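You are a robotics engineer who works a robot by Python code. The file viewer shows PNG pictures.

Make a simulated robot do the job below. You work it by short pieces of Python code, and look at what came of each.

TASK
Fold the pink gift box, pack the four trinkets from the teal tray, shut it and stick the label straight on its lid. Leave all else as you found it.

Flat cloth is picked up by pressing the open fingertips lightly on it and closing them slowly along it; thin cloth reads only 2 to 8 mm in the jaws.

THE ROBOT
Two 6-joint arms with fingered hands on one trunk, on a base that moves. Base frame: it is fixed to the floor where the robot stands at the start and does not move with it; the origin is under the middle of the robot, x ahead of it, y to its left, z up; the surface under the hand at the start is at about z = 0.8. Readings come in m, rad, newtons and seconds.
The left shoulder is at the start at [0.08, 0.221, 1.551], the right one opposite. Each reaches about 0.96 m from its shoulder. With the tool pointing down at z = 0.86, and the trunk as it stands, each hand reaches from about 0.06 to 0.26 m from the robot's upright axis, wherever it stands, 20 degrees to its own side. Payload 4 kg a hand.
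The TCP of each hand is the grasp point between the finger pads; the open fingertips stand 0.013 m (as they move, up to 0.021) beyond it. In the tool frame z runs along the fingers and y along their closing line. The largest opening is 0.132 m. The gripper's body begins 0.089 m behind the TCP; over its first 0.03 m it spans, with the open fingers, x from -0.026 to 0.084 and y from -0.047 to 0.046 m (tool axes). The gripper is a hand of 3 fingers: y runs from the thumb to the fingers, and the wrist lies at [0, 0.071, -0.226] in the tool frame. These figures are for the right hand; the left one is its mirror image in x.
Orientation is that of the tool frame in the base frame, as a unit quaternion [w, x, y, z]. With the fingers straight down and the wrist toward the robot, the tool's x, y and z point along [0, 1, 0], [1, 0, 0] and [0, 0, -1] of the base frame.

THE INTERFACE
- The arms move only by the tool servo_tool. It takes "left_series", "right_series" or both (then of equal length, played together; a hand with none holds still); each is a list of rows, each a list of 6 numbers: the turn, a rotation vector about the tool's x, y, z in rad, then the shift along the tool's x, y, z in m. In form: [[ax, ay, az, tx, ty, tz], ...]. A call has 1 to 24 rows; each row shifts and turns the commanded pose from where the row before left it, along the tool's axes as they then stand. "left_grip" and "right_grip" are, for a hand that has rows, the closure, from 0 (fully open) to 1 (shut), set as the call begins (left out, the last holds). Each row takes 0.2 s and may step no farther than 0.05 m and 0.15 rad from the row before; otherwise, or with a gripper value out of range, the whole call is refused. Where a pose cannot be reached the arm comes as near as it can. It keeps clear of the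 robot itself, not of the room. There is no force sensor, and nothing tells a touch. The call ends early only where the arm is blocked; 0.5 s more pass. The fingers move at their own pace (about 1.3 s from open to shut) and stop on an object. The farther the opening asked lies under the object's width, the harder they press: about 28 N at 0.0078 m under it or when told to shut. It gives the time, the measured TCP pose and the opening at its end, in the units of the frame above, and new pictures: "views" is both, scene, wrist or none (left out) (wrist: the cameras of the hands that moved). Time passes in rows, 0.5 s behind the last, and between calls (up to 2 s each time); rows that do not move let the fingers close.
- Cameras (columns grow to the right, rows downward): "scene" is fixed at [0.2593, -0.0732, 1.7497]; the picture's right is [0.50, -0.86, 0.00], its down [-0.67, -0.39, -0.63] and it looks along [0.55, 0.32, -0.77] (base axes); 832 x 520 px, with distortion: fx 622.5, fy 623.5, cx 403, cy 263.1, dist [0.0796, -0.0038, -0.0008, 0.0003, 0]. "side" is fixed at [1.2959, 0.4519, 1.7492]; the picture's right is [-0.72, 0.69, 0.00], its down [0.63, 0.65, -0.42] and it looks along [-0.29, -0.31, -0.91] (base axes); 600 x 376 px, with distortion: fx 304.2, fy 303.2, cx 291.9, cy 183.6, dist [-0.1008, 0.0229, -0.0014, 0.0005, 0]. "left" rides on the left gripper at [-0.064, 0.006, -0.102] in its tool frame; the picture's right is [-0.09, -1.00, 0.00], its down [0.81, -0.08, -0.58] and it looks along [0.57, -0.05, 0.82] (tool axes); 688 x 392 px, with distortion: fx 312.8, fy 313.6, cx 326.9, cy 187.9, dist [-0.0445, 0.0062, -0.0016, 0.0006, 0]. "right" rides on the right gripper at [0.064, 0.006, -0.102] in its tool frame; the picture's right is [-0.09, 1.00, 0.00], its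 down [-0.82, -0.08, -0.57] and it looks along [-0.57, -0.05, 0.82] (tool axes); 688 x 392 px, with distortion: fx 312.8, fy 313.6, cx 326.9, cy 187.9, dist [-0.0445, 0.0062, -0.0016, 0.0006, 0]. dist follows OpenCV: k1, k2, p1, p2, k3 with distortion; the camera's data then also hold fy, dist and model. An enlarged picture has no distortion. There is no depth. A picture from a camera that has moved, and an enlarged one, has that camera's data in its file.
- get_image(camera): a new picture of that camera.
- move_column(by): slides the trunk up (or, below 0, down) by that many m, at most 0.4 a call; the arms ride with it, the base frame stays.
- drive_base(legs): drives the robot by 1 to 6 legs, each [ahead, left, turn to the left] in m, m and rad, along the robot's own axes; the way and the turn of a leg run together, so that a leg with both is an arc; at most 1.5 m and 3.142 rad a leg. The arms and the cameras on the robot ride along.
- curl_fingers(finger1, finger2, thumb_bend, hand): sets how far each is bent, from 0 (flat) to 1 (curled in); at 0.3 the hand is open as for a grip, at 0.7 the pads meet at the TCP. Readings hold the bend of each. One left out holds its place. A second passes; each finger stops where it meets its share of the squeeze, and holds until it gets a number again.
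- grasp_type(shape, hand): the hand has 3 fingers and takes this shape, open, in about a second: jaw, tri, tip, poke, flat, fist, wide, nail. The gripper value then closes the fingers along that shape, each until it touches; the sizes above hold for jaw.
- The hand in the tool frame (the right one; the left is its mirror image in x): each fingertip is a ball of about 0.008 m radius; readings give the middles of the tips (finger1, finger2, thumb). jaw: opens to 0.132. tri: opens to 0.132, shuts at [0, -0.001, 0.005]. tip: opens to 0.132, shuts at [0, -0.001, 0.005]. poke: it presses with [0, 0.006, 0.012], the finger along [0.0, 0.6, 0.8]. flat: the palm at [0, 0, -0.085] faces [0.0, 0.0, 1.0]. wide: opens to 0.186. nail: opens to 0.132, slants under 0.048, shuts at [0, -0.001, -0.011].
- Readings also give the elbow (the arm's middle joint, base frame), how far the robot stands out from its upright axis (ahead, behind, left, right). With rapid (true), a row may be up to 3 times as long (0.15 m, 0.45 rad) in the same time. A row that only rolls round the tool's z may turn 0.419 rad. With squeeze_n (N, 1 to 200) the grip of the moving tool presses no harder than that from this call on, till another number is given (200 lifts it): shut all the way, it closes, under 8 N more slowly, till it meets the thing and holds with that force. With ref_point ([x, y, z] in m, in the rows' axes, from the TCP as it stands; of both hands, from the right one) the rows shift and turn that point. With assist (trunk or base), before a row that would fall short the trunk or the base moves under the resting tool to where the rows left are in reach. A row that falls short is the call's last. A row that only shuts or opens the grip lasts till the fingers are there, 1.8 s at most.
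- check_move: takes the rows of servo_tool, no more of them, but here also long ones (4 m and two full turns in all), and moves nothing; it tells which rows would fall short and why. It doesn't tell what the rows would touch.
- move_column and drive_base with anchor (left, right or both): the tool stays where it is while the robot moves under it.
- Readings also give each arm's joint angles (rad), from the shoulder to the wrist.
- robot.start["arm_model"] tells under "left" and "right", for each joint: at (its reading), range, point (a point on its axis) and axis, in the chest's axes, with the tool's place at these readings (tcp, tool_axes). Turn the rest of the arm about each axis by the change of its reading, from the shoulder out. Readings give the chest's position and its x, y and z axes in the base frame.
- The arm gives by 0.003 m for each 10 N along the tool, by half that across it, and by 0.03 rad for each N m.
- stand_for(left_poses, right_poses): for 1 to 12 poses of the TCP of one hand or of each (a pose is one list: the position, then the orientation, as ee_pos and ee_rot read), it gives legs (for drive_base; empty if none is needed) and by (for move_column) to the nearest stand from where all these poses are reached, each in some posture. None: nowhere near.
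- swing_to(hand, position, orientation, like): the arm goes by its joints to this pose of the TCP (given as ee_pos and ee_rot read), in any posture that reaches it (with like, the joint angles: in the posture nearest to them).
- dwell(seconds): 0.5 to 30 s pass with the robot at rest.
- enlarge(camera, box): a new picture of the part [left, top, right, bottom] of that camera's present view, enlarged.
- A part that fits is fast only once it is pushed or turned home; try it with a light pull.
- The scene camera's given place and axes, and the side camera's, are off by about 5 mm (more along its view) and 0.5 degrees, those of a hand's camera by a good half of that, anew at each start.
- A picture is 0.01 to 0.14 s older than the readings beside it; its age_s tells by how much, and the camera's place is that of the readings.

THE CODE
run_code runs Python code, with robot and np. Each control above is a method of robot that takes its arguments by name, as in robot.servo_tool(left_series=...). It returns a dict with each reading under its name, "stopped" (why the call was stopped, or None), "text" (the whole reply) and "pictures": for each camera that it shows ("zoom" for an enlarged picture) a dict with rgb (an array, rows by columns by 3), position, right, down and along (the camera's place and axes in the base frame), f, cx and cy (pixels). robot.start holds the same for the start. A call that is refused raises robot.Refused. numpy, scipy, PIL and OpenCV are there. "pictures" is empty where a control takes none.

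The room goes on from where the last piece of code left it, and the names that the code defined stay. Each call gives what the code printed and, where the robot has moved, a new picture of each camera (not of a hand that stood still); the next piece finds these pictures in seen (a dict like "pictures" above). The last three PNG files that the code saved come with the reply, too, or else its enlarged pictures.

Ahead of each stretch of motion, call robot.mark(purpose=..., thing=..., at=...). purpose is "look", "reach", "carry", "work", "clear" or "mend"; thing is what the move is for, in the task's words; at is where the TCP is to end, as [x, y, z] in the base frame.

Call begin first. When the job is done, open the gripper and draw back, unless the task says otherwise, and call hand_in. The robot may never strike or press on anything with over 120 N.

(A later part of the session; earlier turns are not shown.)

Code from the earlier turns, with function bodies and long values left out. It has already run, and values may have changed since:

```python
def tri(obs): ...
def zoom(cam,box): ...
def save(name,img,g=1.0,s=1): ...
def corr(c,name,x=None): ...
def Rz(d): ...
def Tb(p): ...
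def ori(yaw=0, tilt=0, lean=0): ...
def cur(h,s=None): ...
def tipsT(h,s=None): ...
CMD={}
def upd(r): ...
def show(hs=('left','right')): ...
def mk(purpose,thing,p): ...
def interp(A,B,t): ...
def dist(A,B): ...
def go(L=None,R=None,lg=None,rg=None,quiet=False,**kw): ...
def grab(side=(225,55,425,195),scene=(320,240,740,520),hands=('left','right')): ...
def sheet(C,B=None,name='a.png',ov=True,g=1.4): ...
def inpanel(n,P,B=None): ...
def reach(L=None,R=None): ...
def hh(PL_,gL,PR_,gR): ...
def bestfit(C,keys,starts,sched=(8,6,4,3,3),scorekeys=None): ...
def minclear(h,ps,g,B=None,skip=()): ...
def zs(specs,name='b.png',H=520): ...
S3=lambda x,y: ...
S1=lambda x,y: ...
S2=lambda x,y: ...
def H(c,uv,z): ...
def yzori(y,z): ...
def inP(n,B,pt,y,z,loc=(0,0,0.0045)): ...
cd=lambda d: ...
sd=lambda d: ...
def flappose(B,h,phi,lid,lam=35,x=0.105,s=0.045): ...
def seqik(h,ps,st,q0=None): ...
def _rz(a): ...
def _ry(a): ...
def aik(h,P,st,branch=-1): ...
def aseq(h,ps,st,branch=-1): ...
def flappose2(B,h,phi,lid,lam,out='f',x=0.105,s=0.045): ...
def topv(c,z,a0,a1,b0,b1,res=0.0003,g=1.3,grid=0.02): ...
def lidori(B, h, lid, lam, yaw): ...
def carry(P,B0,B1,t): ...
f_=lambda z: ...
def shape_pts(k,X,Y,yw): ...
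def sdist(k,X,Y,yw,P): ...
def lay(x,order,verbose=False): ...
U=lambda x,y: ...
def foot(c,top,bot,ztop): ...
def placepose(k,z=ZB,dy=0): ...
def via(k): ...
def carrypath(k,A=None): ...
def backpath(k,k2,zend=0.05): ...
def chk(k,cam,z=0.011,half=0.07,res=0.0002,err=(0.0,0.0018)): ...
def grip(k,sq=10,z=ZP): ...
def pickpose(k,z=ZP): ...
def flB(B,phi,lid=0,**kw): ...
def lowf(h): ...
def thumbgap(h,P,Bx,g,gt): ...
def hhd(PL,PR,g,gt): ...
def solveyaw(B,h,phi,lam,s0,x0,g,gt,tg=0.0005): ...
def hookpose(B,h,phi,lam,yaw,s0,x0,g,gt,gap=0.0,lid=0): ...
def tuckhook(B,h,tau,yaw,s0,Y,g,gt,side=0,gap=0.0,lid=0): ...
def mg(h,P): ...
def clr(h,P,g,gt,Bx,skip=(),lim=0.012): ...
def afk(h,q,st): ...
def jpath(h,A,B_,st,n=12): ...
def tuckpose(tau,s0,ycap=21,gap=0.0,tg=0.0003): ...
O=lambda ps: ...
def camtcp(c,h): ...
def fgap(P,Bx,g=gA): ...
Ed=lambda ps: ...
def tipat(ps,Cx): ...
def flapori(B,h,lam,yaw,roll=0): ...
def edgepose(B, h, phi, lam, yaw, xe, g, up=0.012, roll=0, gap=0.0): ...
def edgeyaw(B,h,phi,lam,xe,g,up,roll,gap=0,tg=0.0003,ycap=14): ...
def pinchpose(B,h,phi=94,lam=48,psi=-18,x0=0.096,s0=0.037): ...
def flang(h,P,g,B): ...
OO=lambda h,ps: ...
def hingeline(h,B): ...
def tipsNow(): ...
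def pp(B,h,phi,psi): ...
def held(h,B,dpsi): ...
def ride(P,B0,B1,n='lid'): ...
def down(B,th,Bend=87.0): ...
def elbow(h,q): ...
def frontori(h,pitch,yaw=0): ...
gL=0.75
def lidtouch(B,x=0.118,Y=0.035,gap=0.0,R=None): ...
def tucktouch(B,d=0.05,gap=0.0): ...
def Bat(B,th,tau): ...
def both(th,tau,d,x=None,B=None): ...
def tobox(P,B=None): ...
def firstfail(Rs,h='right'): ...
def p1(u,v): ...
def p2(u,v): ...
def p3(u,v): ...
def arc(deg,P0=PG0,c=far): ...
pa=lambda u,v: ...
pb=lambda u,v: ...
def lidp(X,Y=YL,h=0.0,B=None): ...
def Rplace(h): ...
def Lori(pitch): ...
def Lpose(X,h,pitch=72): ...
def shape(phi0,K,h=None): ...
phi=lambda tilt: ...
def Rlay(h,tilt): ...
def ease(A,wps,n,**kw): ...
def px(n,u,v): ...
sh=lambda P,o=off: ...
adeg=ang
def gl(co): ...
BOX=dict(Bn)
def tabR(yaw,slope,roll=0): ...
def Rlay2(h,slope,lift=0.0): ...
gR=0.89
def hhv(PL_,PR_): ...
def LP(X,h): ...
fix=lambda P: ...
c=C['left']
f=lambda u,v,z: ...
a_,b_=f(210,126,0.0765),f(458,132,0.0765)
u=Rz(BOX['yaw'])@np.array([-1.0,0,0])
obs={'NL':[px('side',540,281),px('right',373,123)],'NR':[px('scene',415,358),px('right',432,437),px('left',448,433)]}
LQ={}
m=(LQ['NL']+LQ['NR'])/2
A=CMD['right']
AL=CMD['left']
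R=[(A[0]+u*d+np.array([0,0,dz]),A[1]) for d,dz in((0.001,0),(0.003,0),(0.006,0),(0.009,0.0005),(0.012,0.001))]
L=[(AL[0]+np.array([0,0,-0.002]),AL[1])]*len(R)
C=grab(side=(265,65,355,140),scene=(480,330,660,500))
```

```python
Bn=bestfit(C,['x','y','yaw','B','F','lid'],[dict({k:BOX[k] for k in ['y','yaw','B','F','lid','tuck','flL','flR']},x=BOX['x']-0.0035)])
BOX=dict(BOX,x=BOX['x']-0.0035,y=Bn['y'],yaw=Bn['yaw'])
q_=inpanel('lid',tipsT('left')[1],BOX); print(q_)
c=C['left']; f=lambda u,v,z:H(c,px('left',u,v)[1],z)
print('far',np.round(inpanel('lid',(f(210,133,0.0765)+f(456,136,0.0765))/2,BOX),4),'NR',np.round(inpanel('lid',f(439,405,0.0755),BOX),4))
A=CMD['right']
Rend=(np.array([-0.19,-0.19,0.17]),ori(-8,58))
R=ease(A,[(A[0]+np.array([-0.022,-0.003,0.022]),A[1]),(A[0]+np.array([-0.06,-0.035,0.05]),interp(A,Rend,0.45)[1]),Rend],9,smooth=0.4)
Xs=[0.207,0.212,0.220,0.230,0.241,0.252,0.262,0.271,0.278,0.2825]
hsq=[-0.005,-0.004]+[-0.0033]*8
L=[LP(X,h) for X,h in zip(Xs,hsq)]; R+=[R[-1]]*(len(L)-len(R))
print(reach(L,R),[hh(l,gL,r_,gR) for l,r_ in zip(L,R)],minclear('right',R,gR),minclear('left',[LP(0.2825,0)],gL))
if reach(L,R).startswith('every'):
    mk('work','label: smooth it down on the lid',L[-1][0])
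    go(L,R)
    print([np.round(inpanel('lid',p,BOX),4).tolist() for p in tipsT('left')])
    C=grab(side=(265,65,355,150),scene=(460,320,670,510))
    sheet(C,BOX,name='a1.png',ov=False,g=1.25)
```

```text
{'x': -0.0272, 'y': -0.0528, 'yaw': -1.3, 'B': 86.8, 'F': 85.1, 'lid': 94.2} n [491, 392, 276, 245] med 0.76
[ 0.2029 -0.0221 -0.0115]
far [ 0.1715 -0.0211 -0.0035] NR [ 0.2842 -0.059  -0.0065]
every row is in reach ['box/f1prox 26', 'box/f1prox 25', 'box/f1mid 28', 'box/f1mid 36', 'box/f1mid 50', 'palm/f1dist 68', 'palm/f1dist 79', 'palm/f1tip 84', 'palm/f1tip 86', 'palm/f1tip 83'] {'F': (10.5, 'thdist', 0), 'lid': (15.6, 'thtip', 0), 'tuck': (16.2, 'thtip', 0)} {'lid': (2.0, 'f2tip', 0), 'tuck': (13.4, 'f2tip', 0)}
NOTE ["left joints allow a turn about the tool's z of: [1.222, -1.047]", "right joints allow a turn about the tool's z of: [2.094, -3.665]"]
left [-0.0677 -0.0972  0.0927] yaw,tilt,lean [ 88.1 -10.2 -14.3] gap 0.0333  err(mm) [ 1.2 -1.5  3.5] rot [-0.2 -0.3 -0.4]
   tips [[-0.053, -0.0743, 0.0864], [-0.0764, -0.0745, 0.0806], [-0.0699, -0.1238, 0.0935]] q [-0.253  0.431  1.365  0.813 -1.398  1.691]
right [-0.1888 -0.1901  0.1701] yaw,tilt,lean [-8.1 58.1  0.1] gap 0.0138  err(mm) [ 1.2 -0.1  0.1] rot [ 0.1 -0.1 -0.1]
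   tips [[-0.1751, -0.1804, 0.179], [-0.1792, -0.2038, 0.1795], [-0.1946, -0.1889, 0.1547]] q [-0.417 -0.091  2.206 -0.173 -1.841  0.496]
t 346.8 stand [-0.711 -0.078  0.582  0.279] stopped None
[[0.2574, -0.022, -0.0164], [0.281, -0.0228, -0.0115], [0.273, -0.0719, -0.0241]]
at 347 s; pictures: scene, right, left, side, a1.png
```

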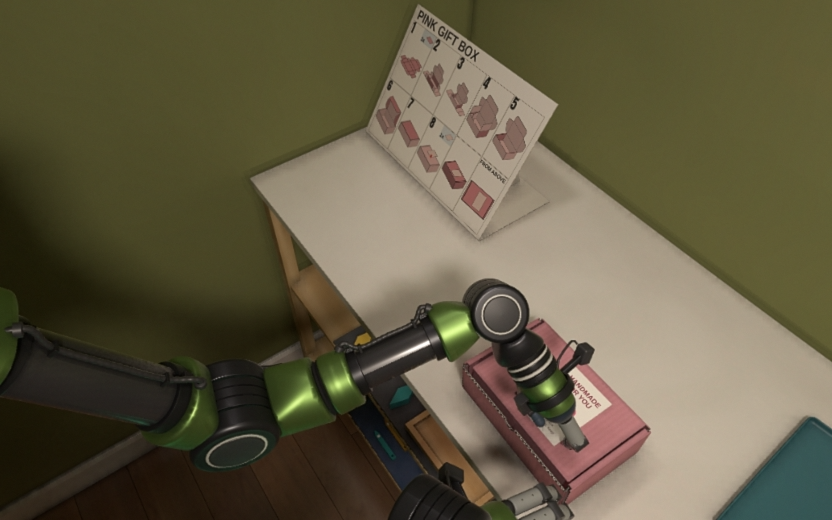

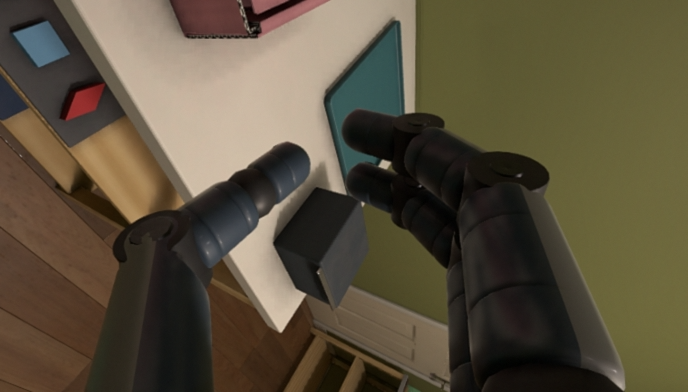

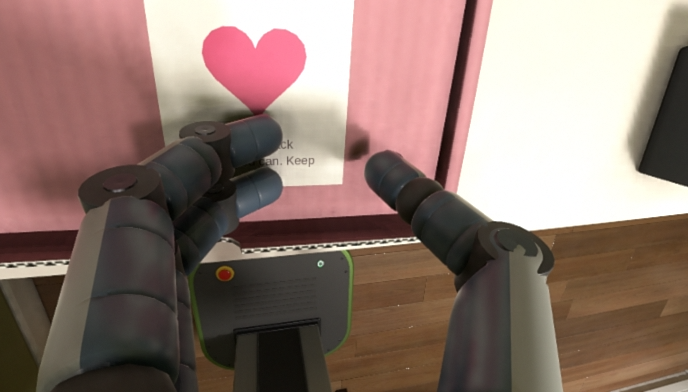

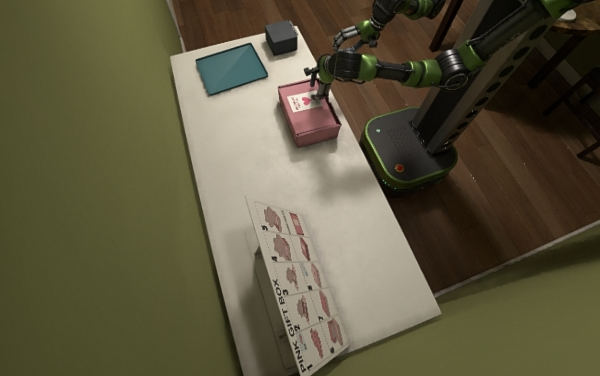

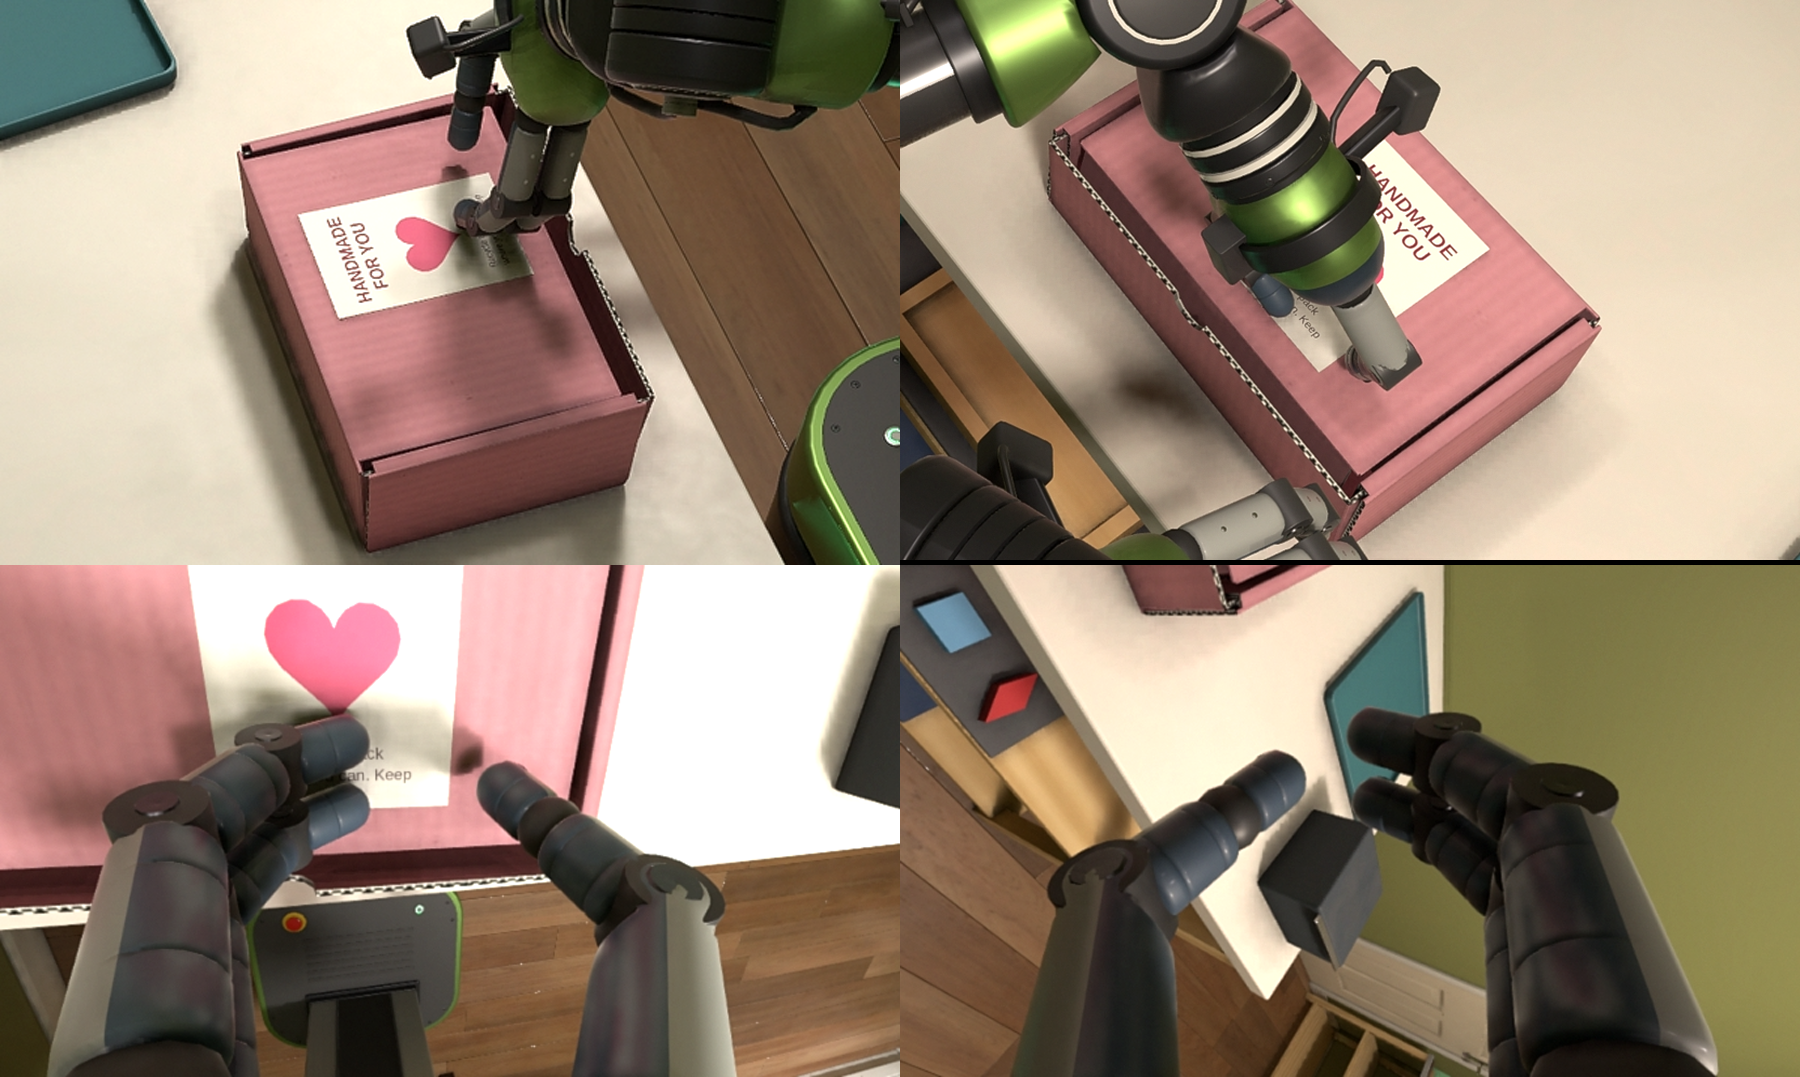

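```python
Z=zs([('side',(288,92,312,116),1.3),('side',(304,88,328,112),1.3),('scene',(570,370,620,425),1.3),('left',(130,0,380,210),1.0)],H=560,name='a2.png')
```

```text
at 347 s; pictures: a2.png
```

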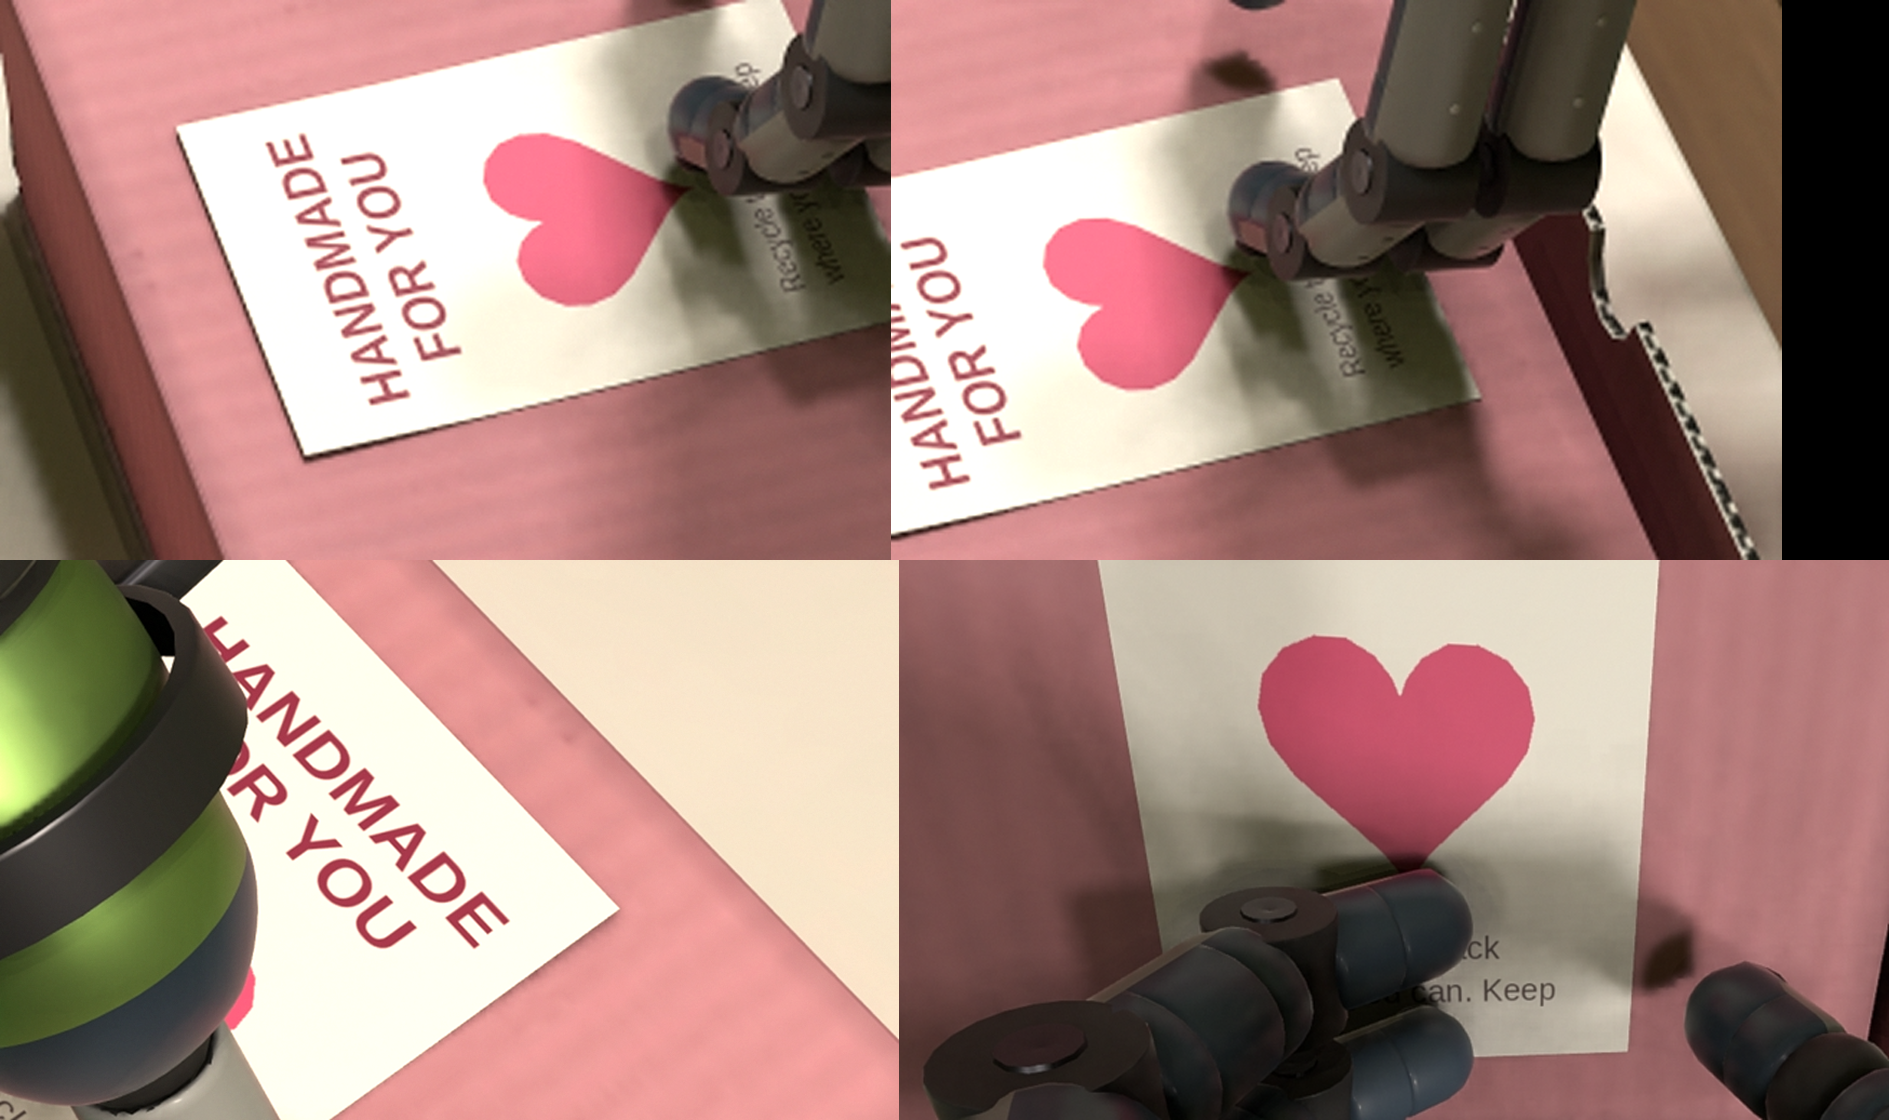

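```python
Xs=[0.278,0.268,0.256,0.244,0.232,0.221,0.211,0.202,0.194,0.187,0.181,0.176,0.1738]
L=[LP(X,-0.0036) for X in Xs]
print(reach(L,None),minclear('left',[LP(0.1738,0)],gL))
if reach(L,None).startswith('every'):
    mk('work','label: rub its far end down',L[-1][0])
    go(L,None)
    print([np.round(inpanel('lid',p,BOX),4).tolist() for p in tipsT('left')])
    Z=zs([('side',(286,86,330,118),1.3),('scene',(530,365,625,450),1.3),('left',(110,90,400,392),1.0)],H=560,name='a3.png')
```

```text
every row is in reach {'B': (6.6, 'f1tip', 0), 'lid': (2.0, 'f2tip', 0)}
NOTE ["left joints allow a turn about the tool's z of: [0.349, -1.222]"]
left [ 0.0388 -0.1005  0.0955] yaw,tilt,lean [ 88.3 -10.  -13.9] gap 0.0332  err(mm) [-1.  -2.4  2.7] rot [-0.   0.1 -0.2]
   tips [[0.0534, -0.0776, 0.0891], [0.0299, -0.0779, 0.0835], [0.0367, -0.1271, 0.0963]] q [-0.216  0.819  0.709  0.873 -1.25   1.466]
t 349.9 stand [-0.712 -0.078  0.582  0.279] stopped None
[[0.151, -0.0229, -0.0154], [0.1747, -0.0237, -0.0106], [0.1663, -0.0728, -0.023]]
at 350 s; pictures: scene, left, side, a3.png
```

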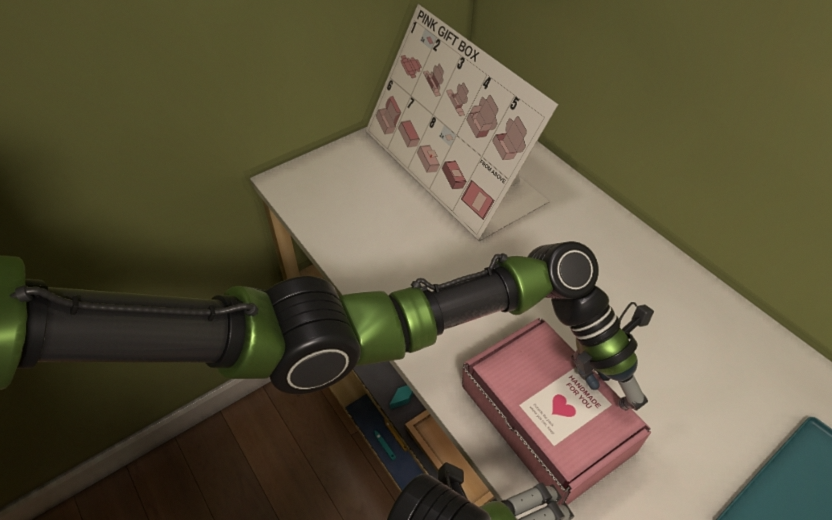

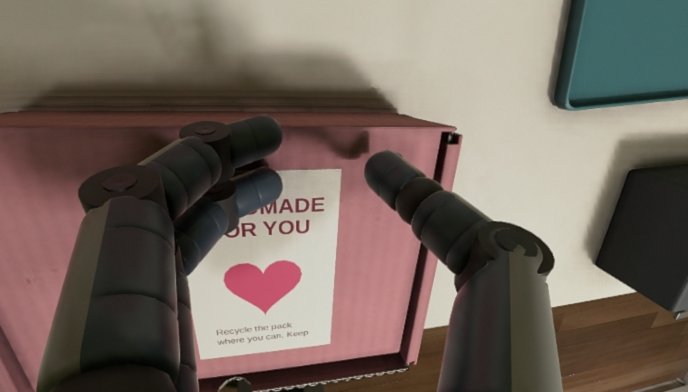

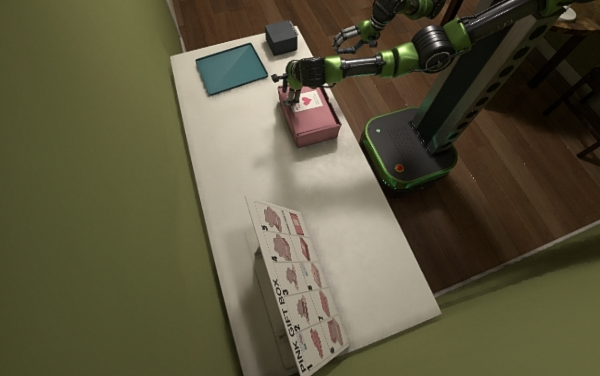

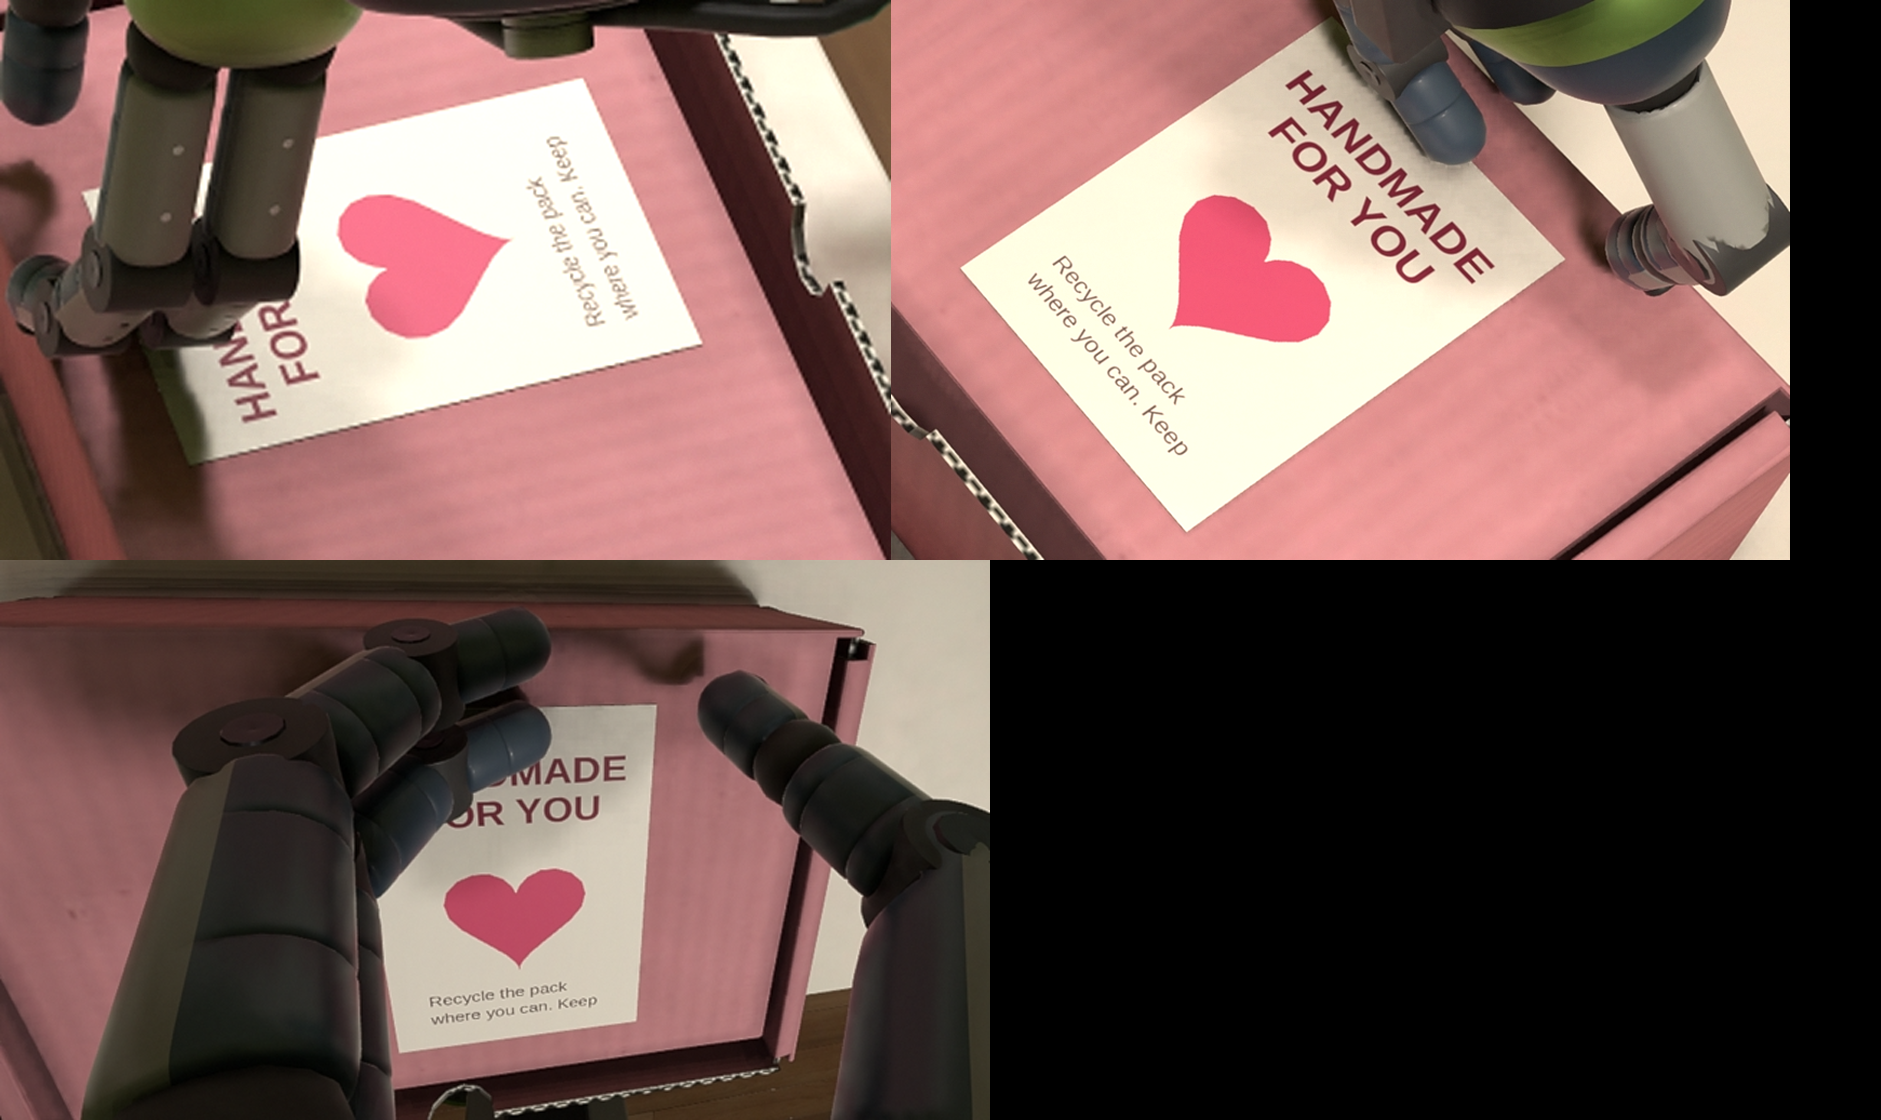

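```python
AL=CMD['left']
L=[(AL[0]+np.array(d),AL[1]) for d in((0,0,0.005),(-0.001,0.001,0.014),(-0.006,0.008,0.028),(-0.016,0.022,0.045))]
print(reach(L,None))
mk('clear','label',L[-1][0])
go(L,None)
Z=zs([('side',(286,88,326,118),1.3),('scene',(525,365,625,450),1.3),('left',(230,100,480,360),1.1)],H=560,name='a4.png')
```

```text
every row is in reach
NOTE ["left joints allow a turn about the tool's z of: [1.222, -1.222]"]
left [ 0.0229 -0.0762  0.1372] yaw,tilt,lean [ 88.3 -10.2 -13.9] gap 0.0332  err(mm) [-0.9 -0.  -0.6] rot [-0.2  0.1 -0.3]
   tips [[0.0375, -0.0532, 0.1308], [0.014, -0.0526, 0.1259], [0.0207, -0.1027, 0.1381]] q [-0.183  0.712  1.025  0.845 -1.408  1.602]
t 351.4 stand [-0.711 -0.078  0.581  0.279] stopped None
at 351 s; pictures: scene, left, side, a4.png
```

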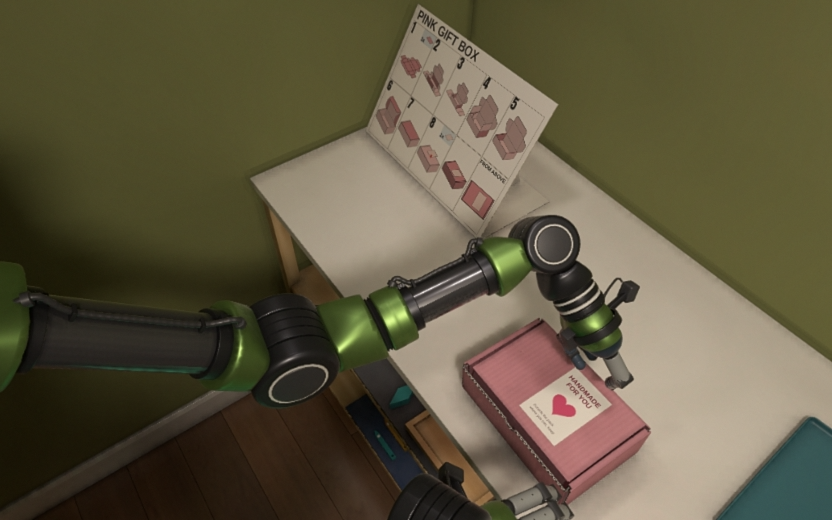

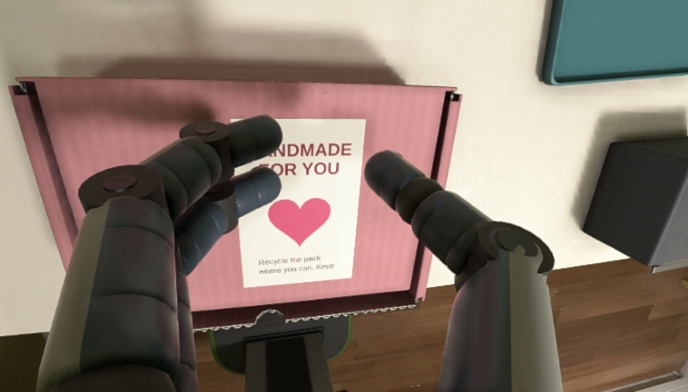

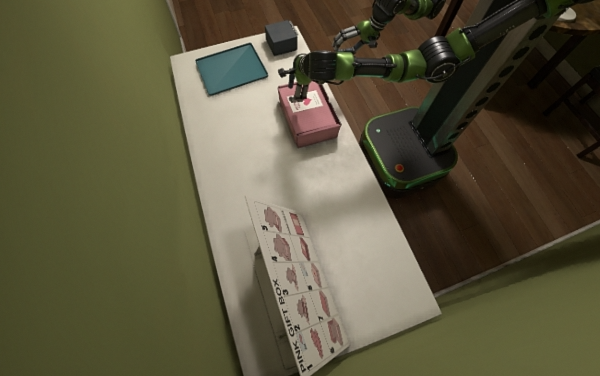

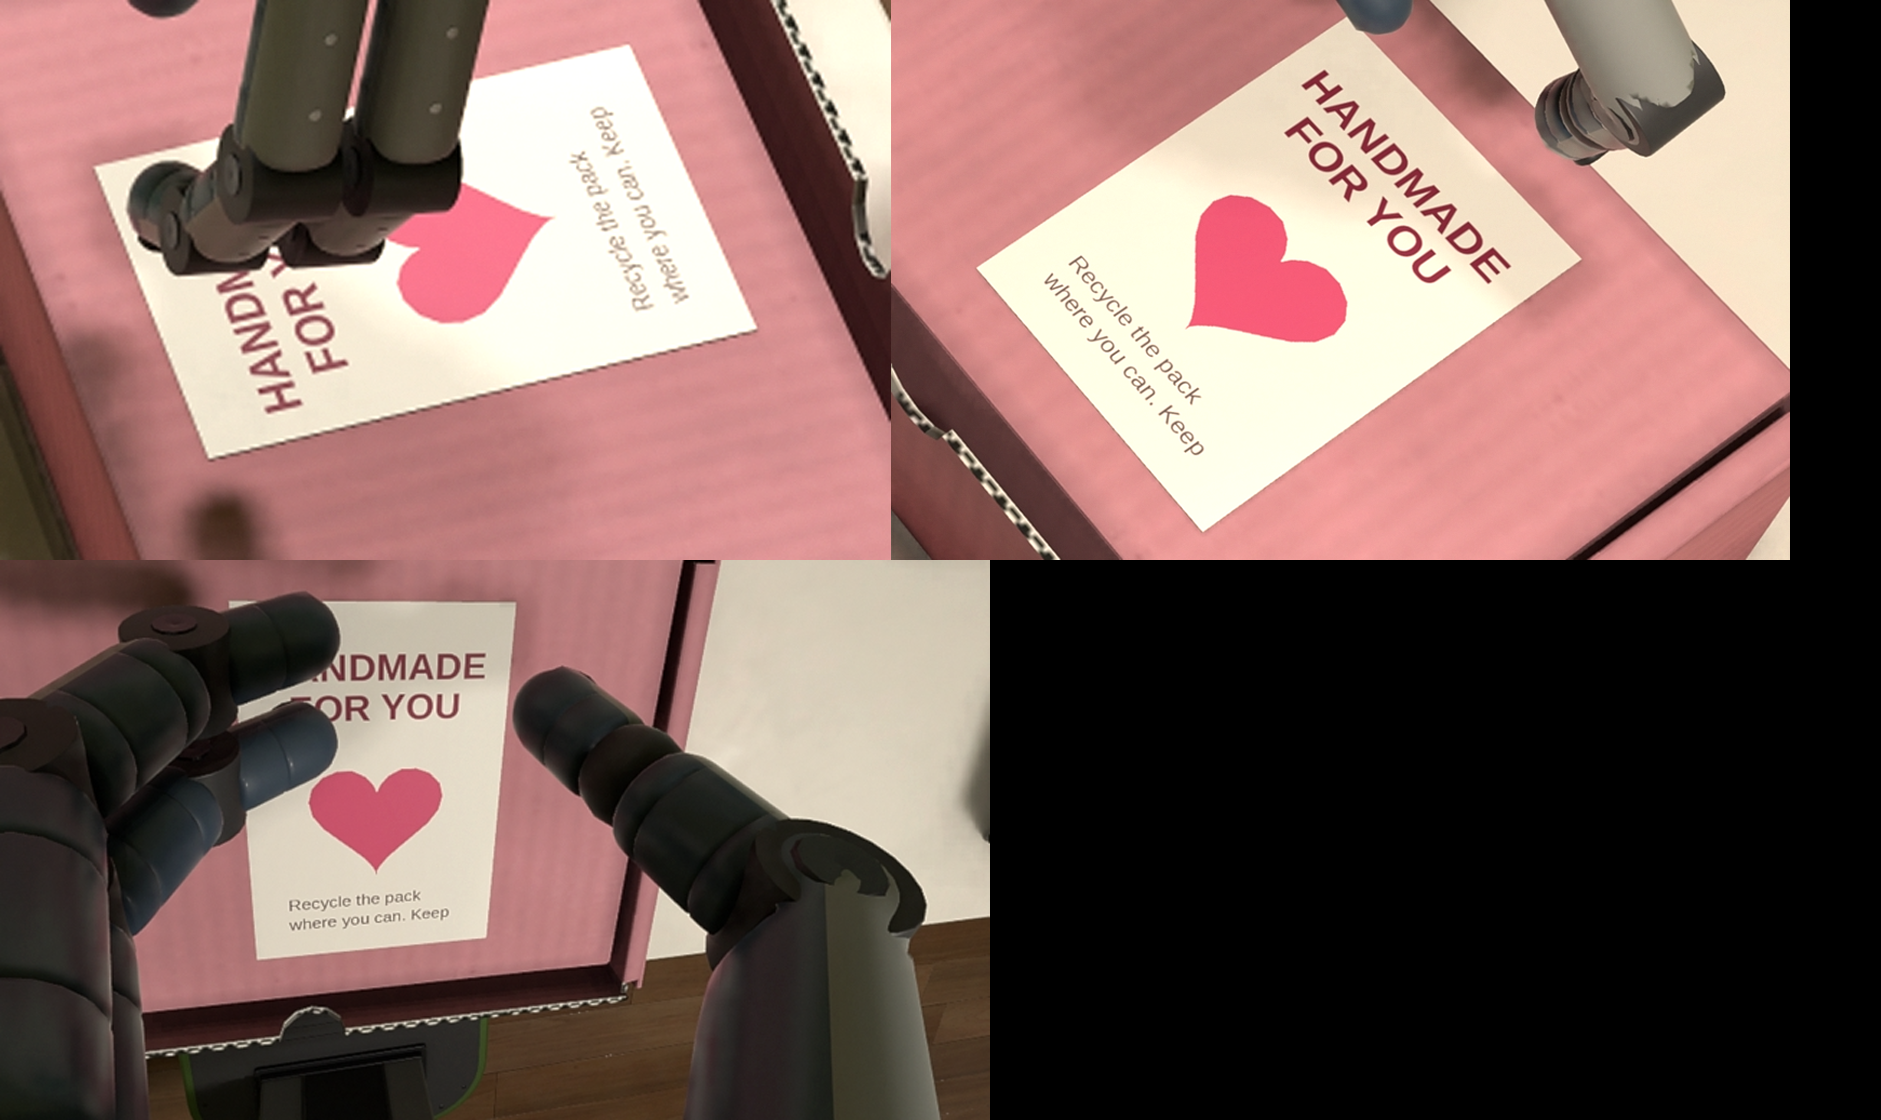

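```python
AL=CMD['left']; A=CMD['right']
Lend=(np.array([-0.15,0.11,0.22]),ori(88,0,-20)); Rend=(np.array([-0.215,-0.235,0.20]),ori(-10,62))
L=ease(AL,[(np.array([-0.03,-0.01,0.19]),interp(AL,Lend,0.35)[1]),Lend],9,smooth=0.8)
R=ease(A,[Rend],9)
t=reach(L,R); print(t,[minclear('left',[p],g_) for p,g_ in zip(L,np.linspace(0.6,-0.4,9))],[hh(l,0,r_,0) for l,r_ in zip(L,R)][::2],minclear('right',R,0),max(dist(a,b)[0] for a,b in zip([AL]+L,L)))
if t.startswith('every'):
    mk('clear','pink gift box',Lend[0])
    go(L,R,lg=0.0,rg=0.0)
    C=grab(side=(255,62,365,162),scene=(445,305,670,515),hands=())
    Bn=bestfit(C,['x','y','yaw','B','F','lid'],[{k:BOX[k] for k in ['x','y','yaw','B','F','lid','tuck','flL','flR']}])
    sheet(C,Bn,name='a5.png',ov=False,g=1.25)
    tv=topv(C['scene'],0.0745,-0.125,0.07,-0.19,0.085,0.00025,1.15); save('a6.png',tv)
    s0_=robot.start['pictures']['side']['rgb']; s1_=robot.get_image(camera='side')['pictures']['side']['rgb']
    save('a7.png',np.hstack([s0_[:,140:470],s1_[:,140:470]]),1.3,2.5)
```

```text
every row is in reach [{}, {}, {}, {}, {}, {}, {}, {}, {}] ['thprox/f1tip 146', 'thprox/f1tip 148', 'thmid/f1tip 179', 'thprox/cam 201', 'thmid/cam 210'] {} 0.04867753347735983
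NOTE ["left joints allow a turn about the tool's z of: [0.0, -1.396]", "right joints allow a turn about the tool's z of: [2.269, -3.665]"]
left [-0.1487  0.1103  0.2194] yaw,tilt,lean [ 87.7  -0.3 -19.8] gap 0.186  err(mm) [ 1.3  0.3 -0.6] rot [-0.3  0.3 -0.4]
   tips [[-0.1381, 0.2122, 0.235], [-0.1597, 0.2133, 0.2268], [-0.159, 0.0078, 0.2338]] q [ 0.094  0.26   2.051  0.812 -1.939  1.752]
right [-0.2156 -0.2357  0.1997] yaw,tilt,lean [-10.1  61.8  -0.1] gap 0.1307  err(mm) [-0.6 -0.7 -0.3] rot [-0.   0.2 -0.1]
   tips [[-0.1753, -0.2311, 0.2622], [-0.179, -0.2541, 0.2637], [-0.2477, -0.2304, 0.1318]] q [-0.344 -0.192  2.367 -0.195 -1.836  0.442]
t 353.7 stand [-0.711 -0.077  0.582  0.279] stopped None
{'x': -0.0278, 'y': -0.0528, 'yaw': -1.2, 'B': 86.4, 'F': 85.7, 'lid': 94.2} n [697, 742] med 0.81
at 354 s; pictures: scene, right, left, side, a5.png, a6.png, a7.png
```

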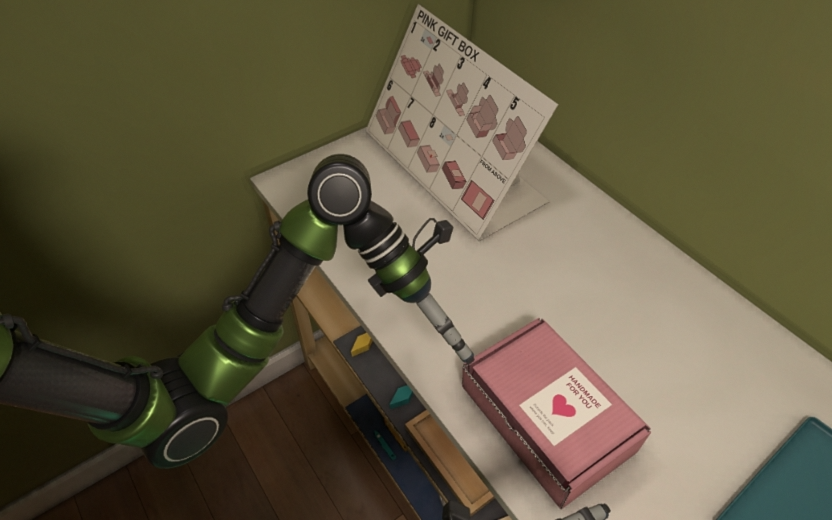

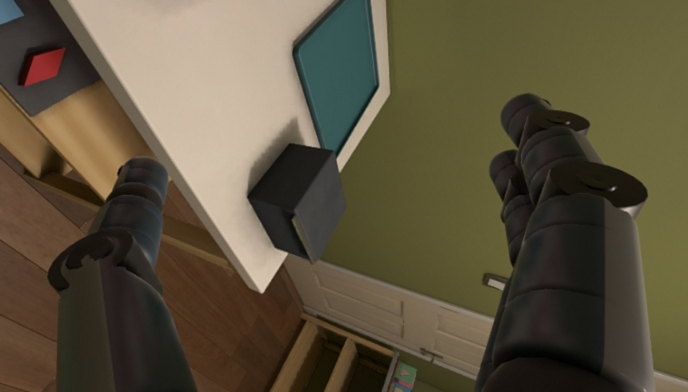

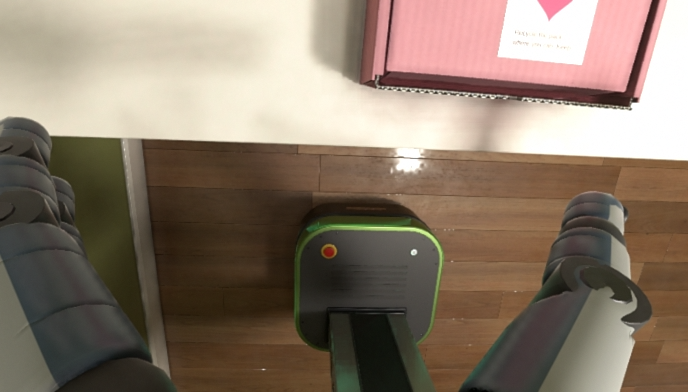

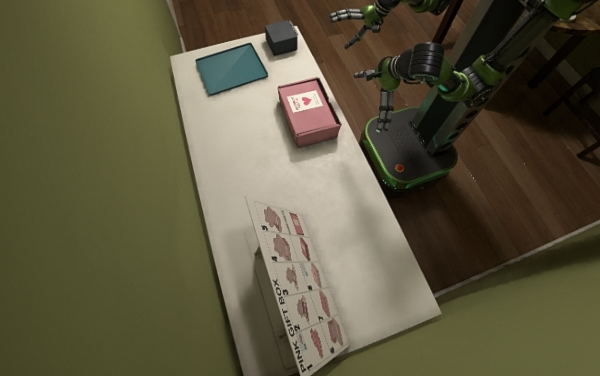

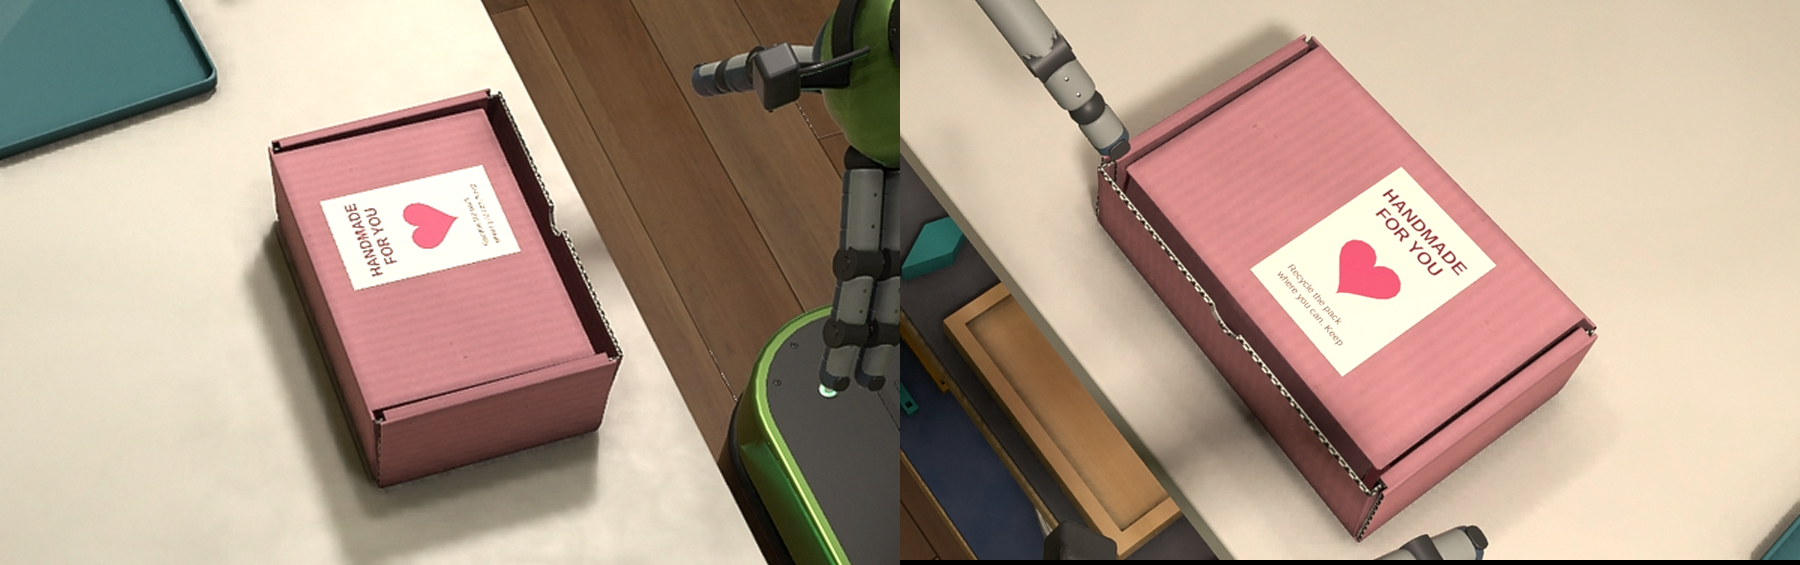

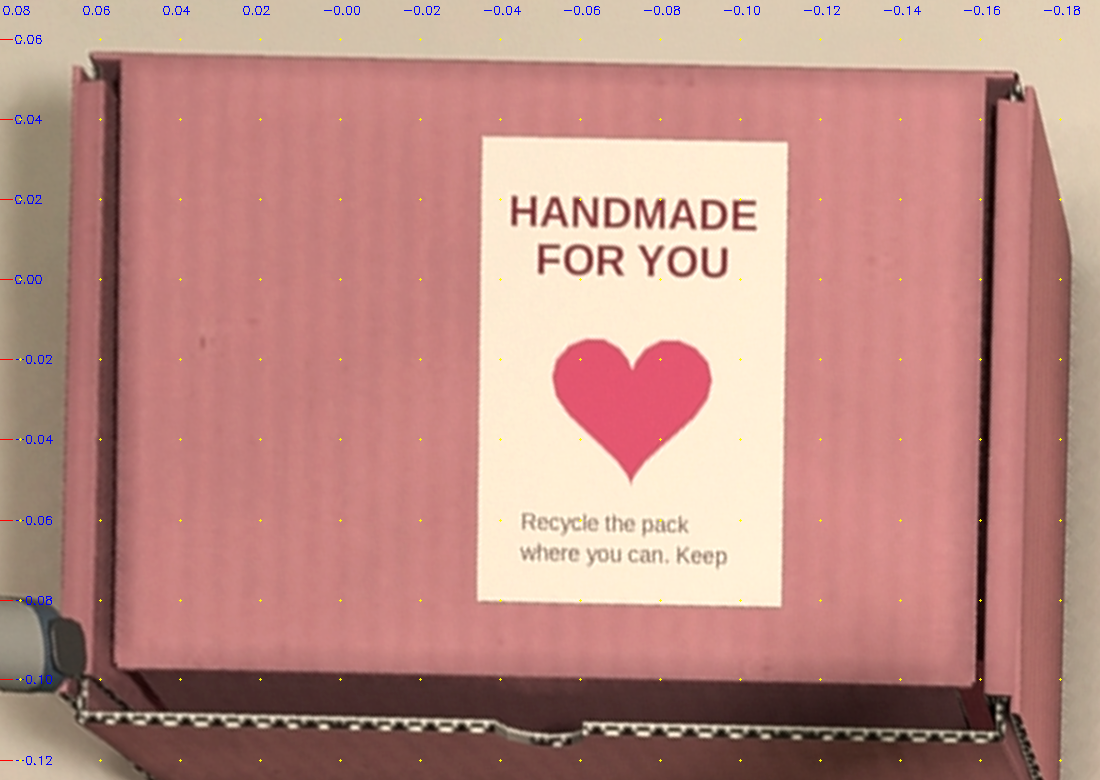

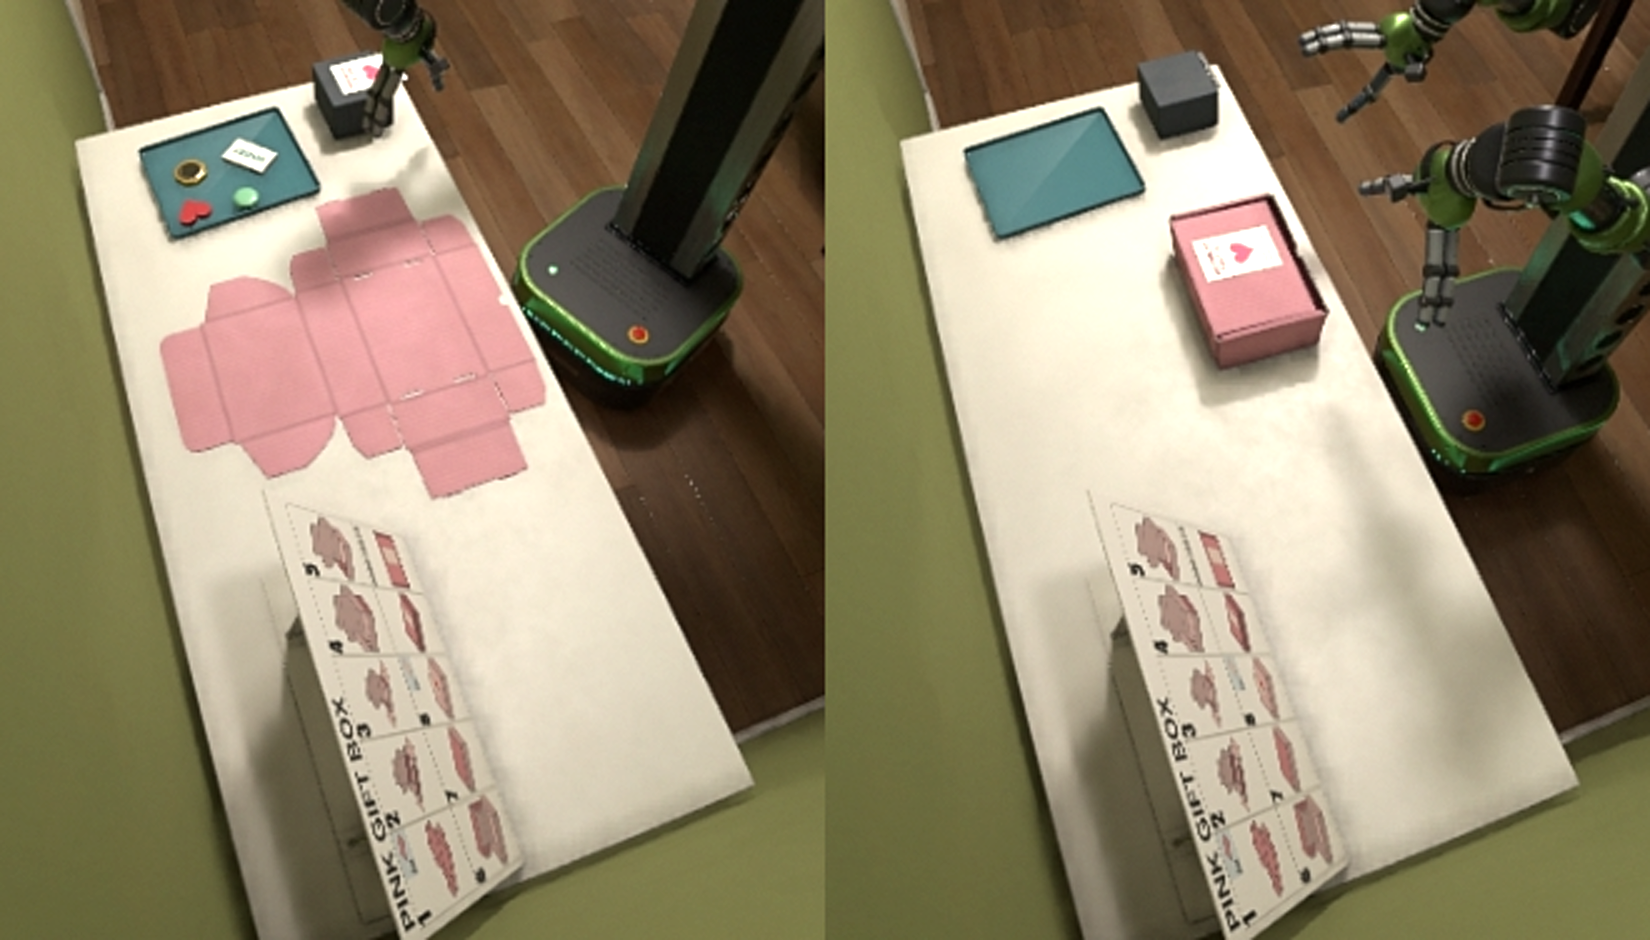

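```python
r=upd(robot.dwell(seconds=3))
C=grab(side=(255,62,365,162),scene=(445,305,670,515),hands=())
Bn=bestfit(C,['x','y','yaw','B','F','lid'],[{k:Bn[k] for k in ['x','y','yaw','B','F','lid','tuck','flL','flR']}])
Z=zs([('side',(272,72,346,150),1.3),('scene',(455,312,660,510),1.3)],H=620,name='a8.png')
print('label far edge %.2f, near edge %.2f; lid back %.2f, front %.2f deg'%tuple(np.degrees(np.arctan2(b[1]-a[1],b[0]-a[0])) for a,b in(((483,137),(788,143)),((477,601),(781,607)),((92,53),(1015,73)),((115,667),(973,685)))))
```

```text
{'x': -0.028, 'y': -0.0528, 'yaw': -1.2, 'B': 86.1, 'F': 85.8, 'lid': 94.3} n [699, 744] med 0.78
label far edge 1.13, near edge 1.13; lid back 1.24, front 1.20 deg
at 357 s; pictures: scene, side, a8.png
```

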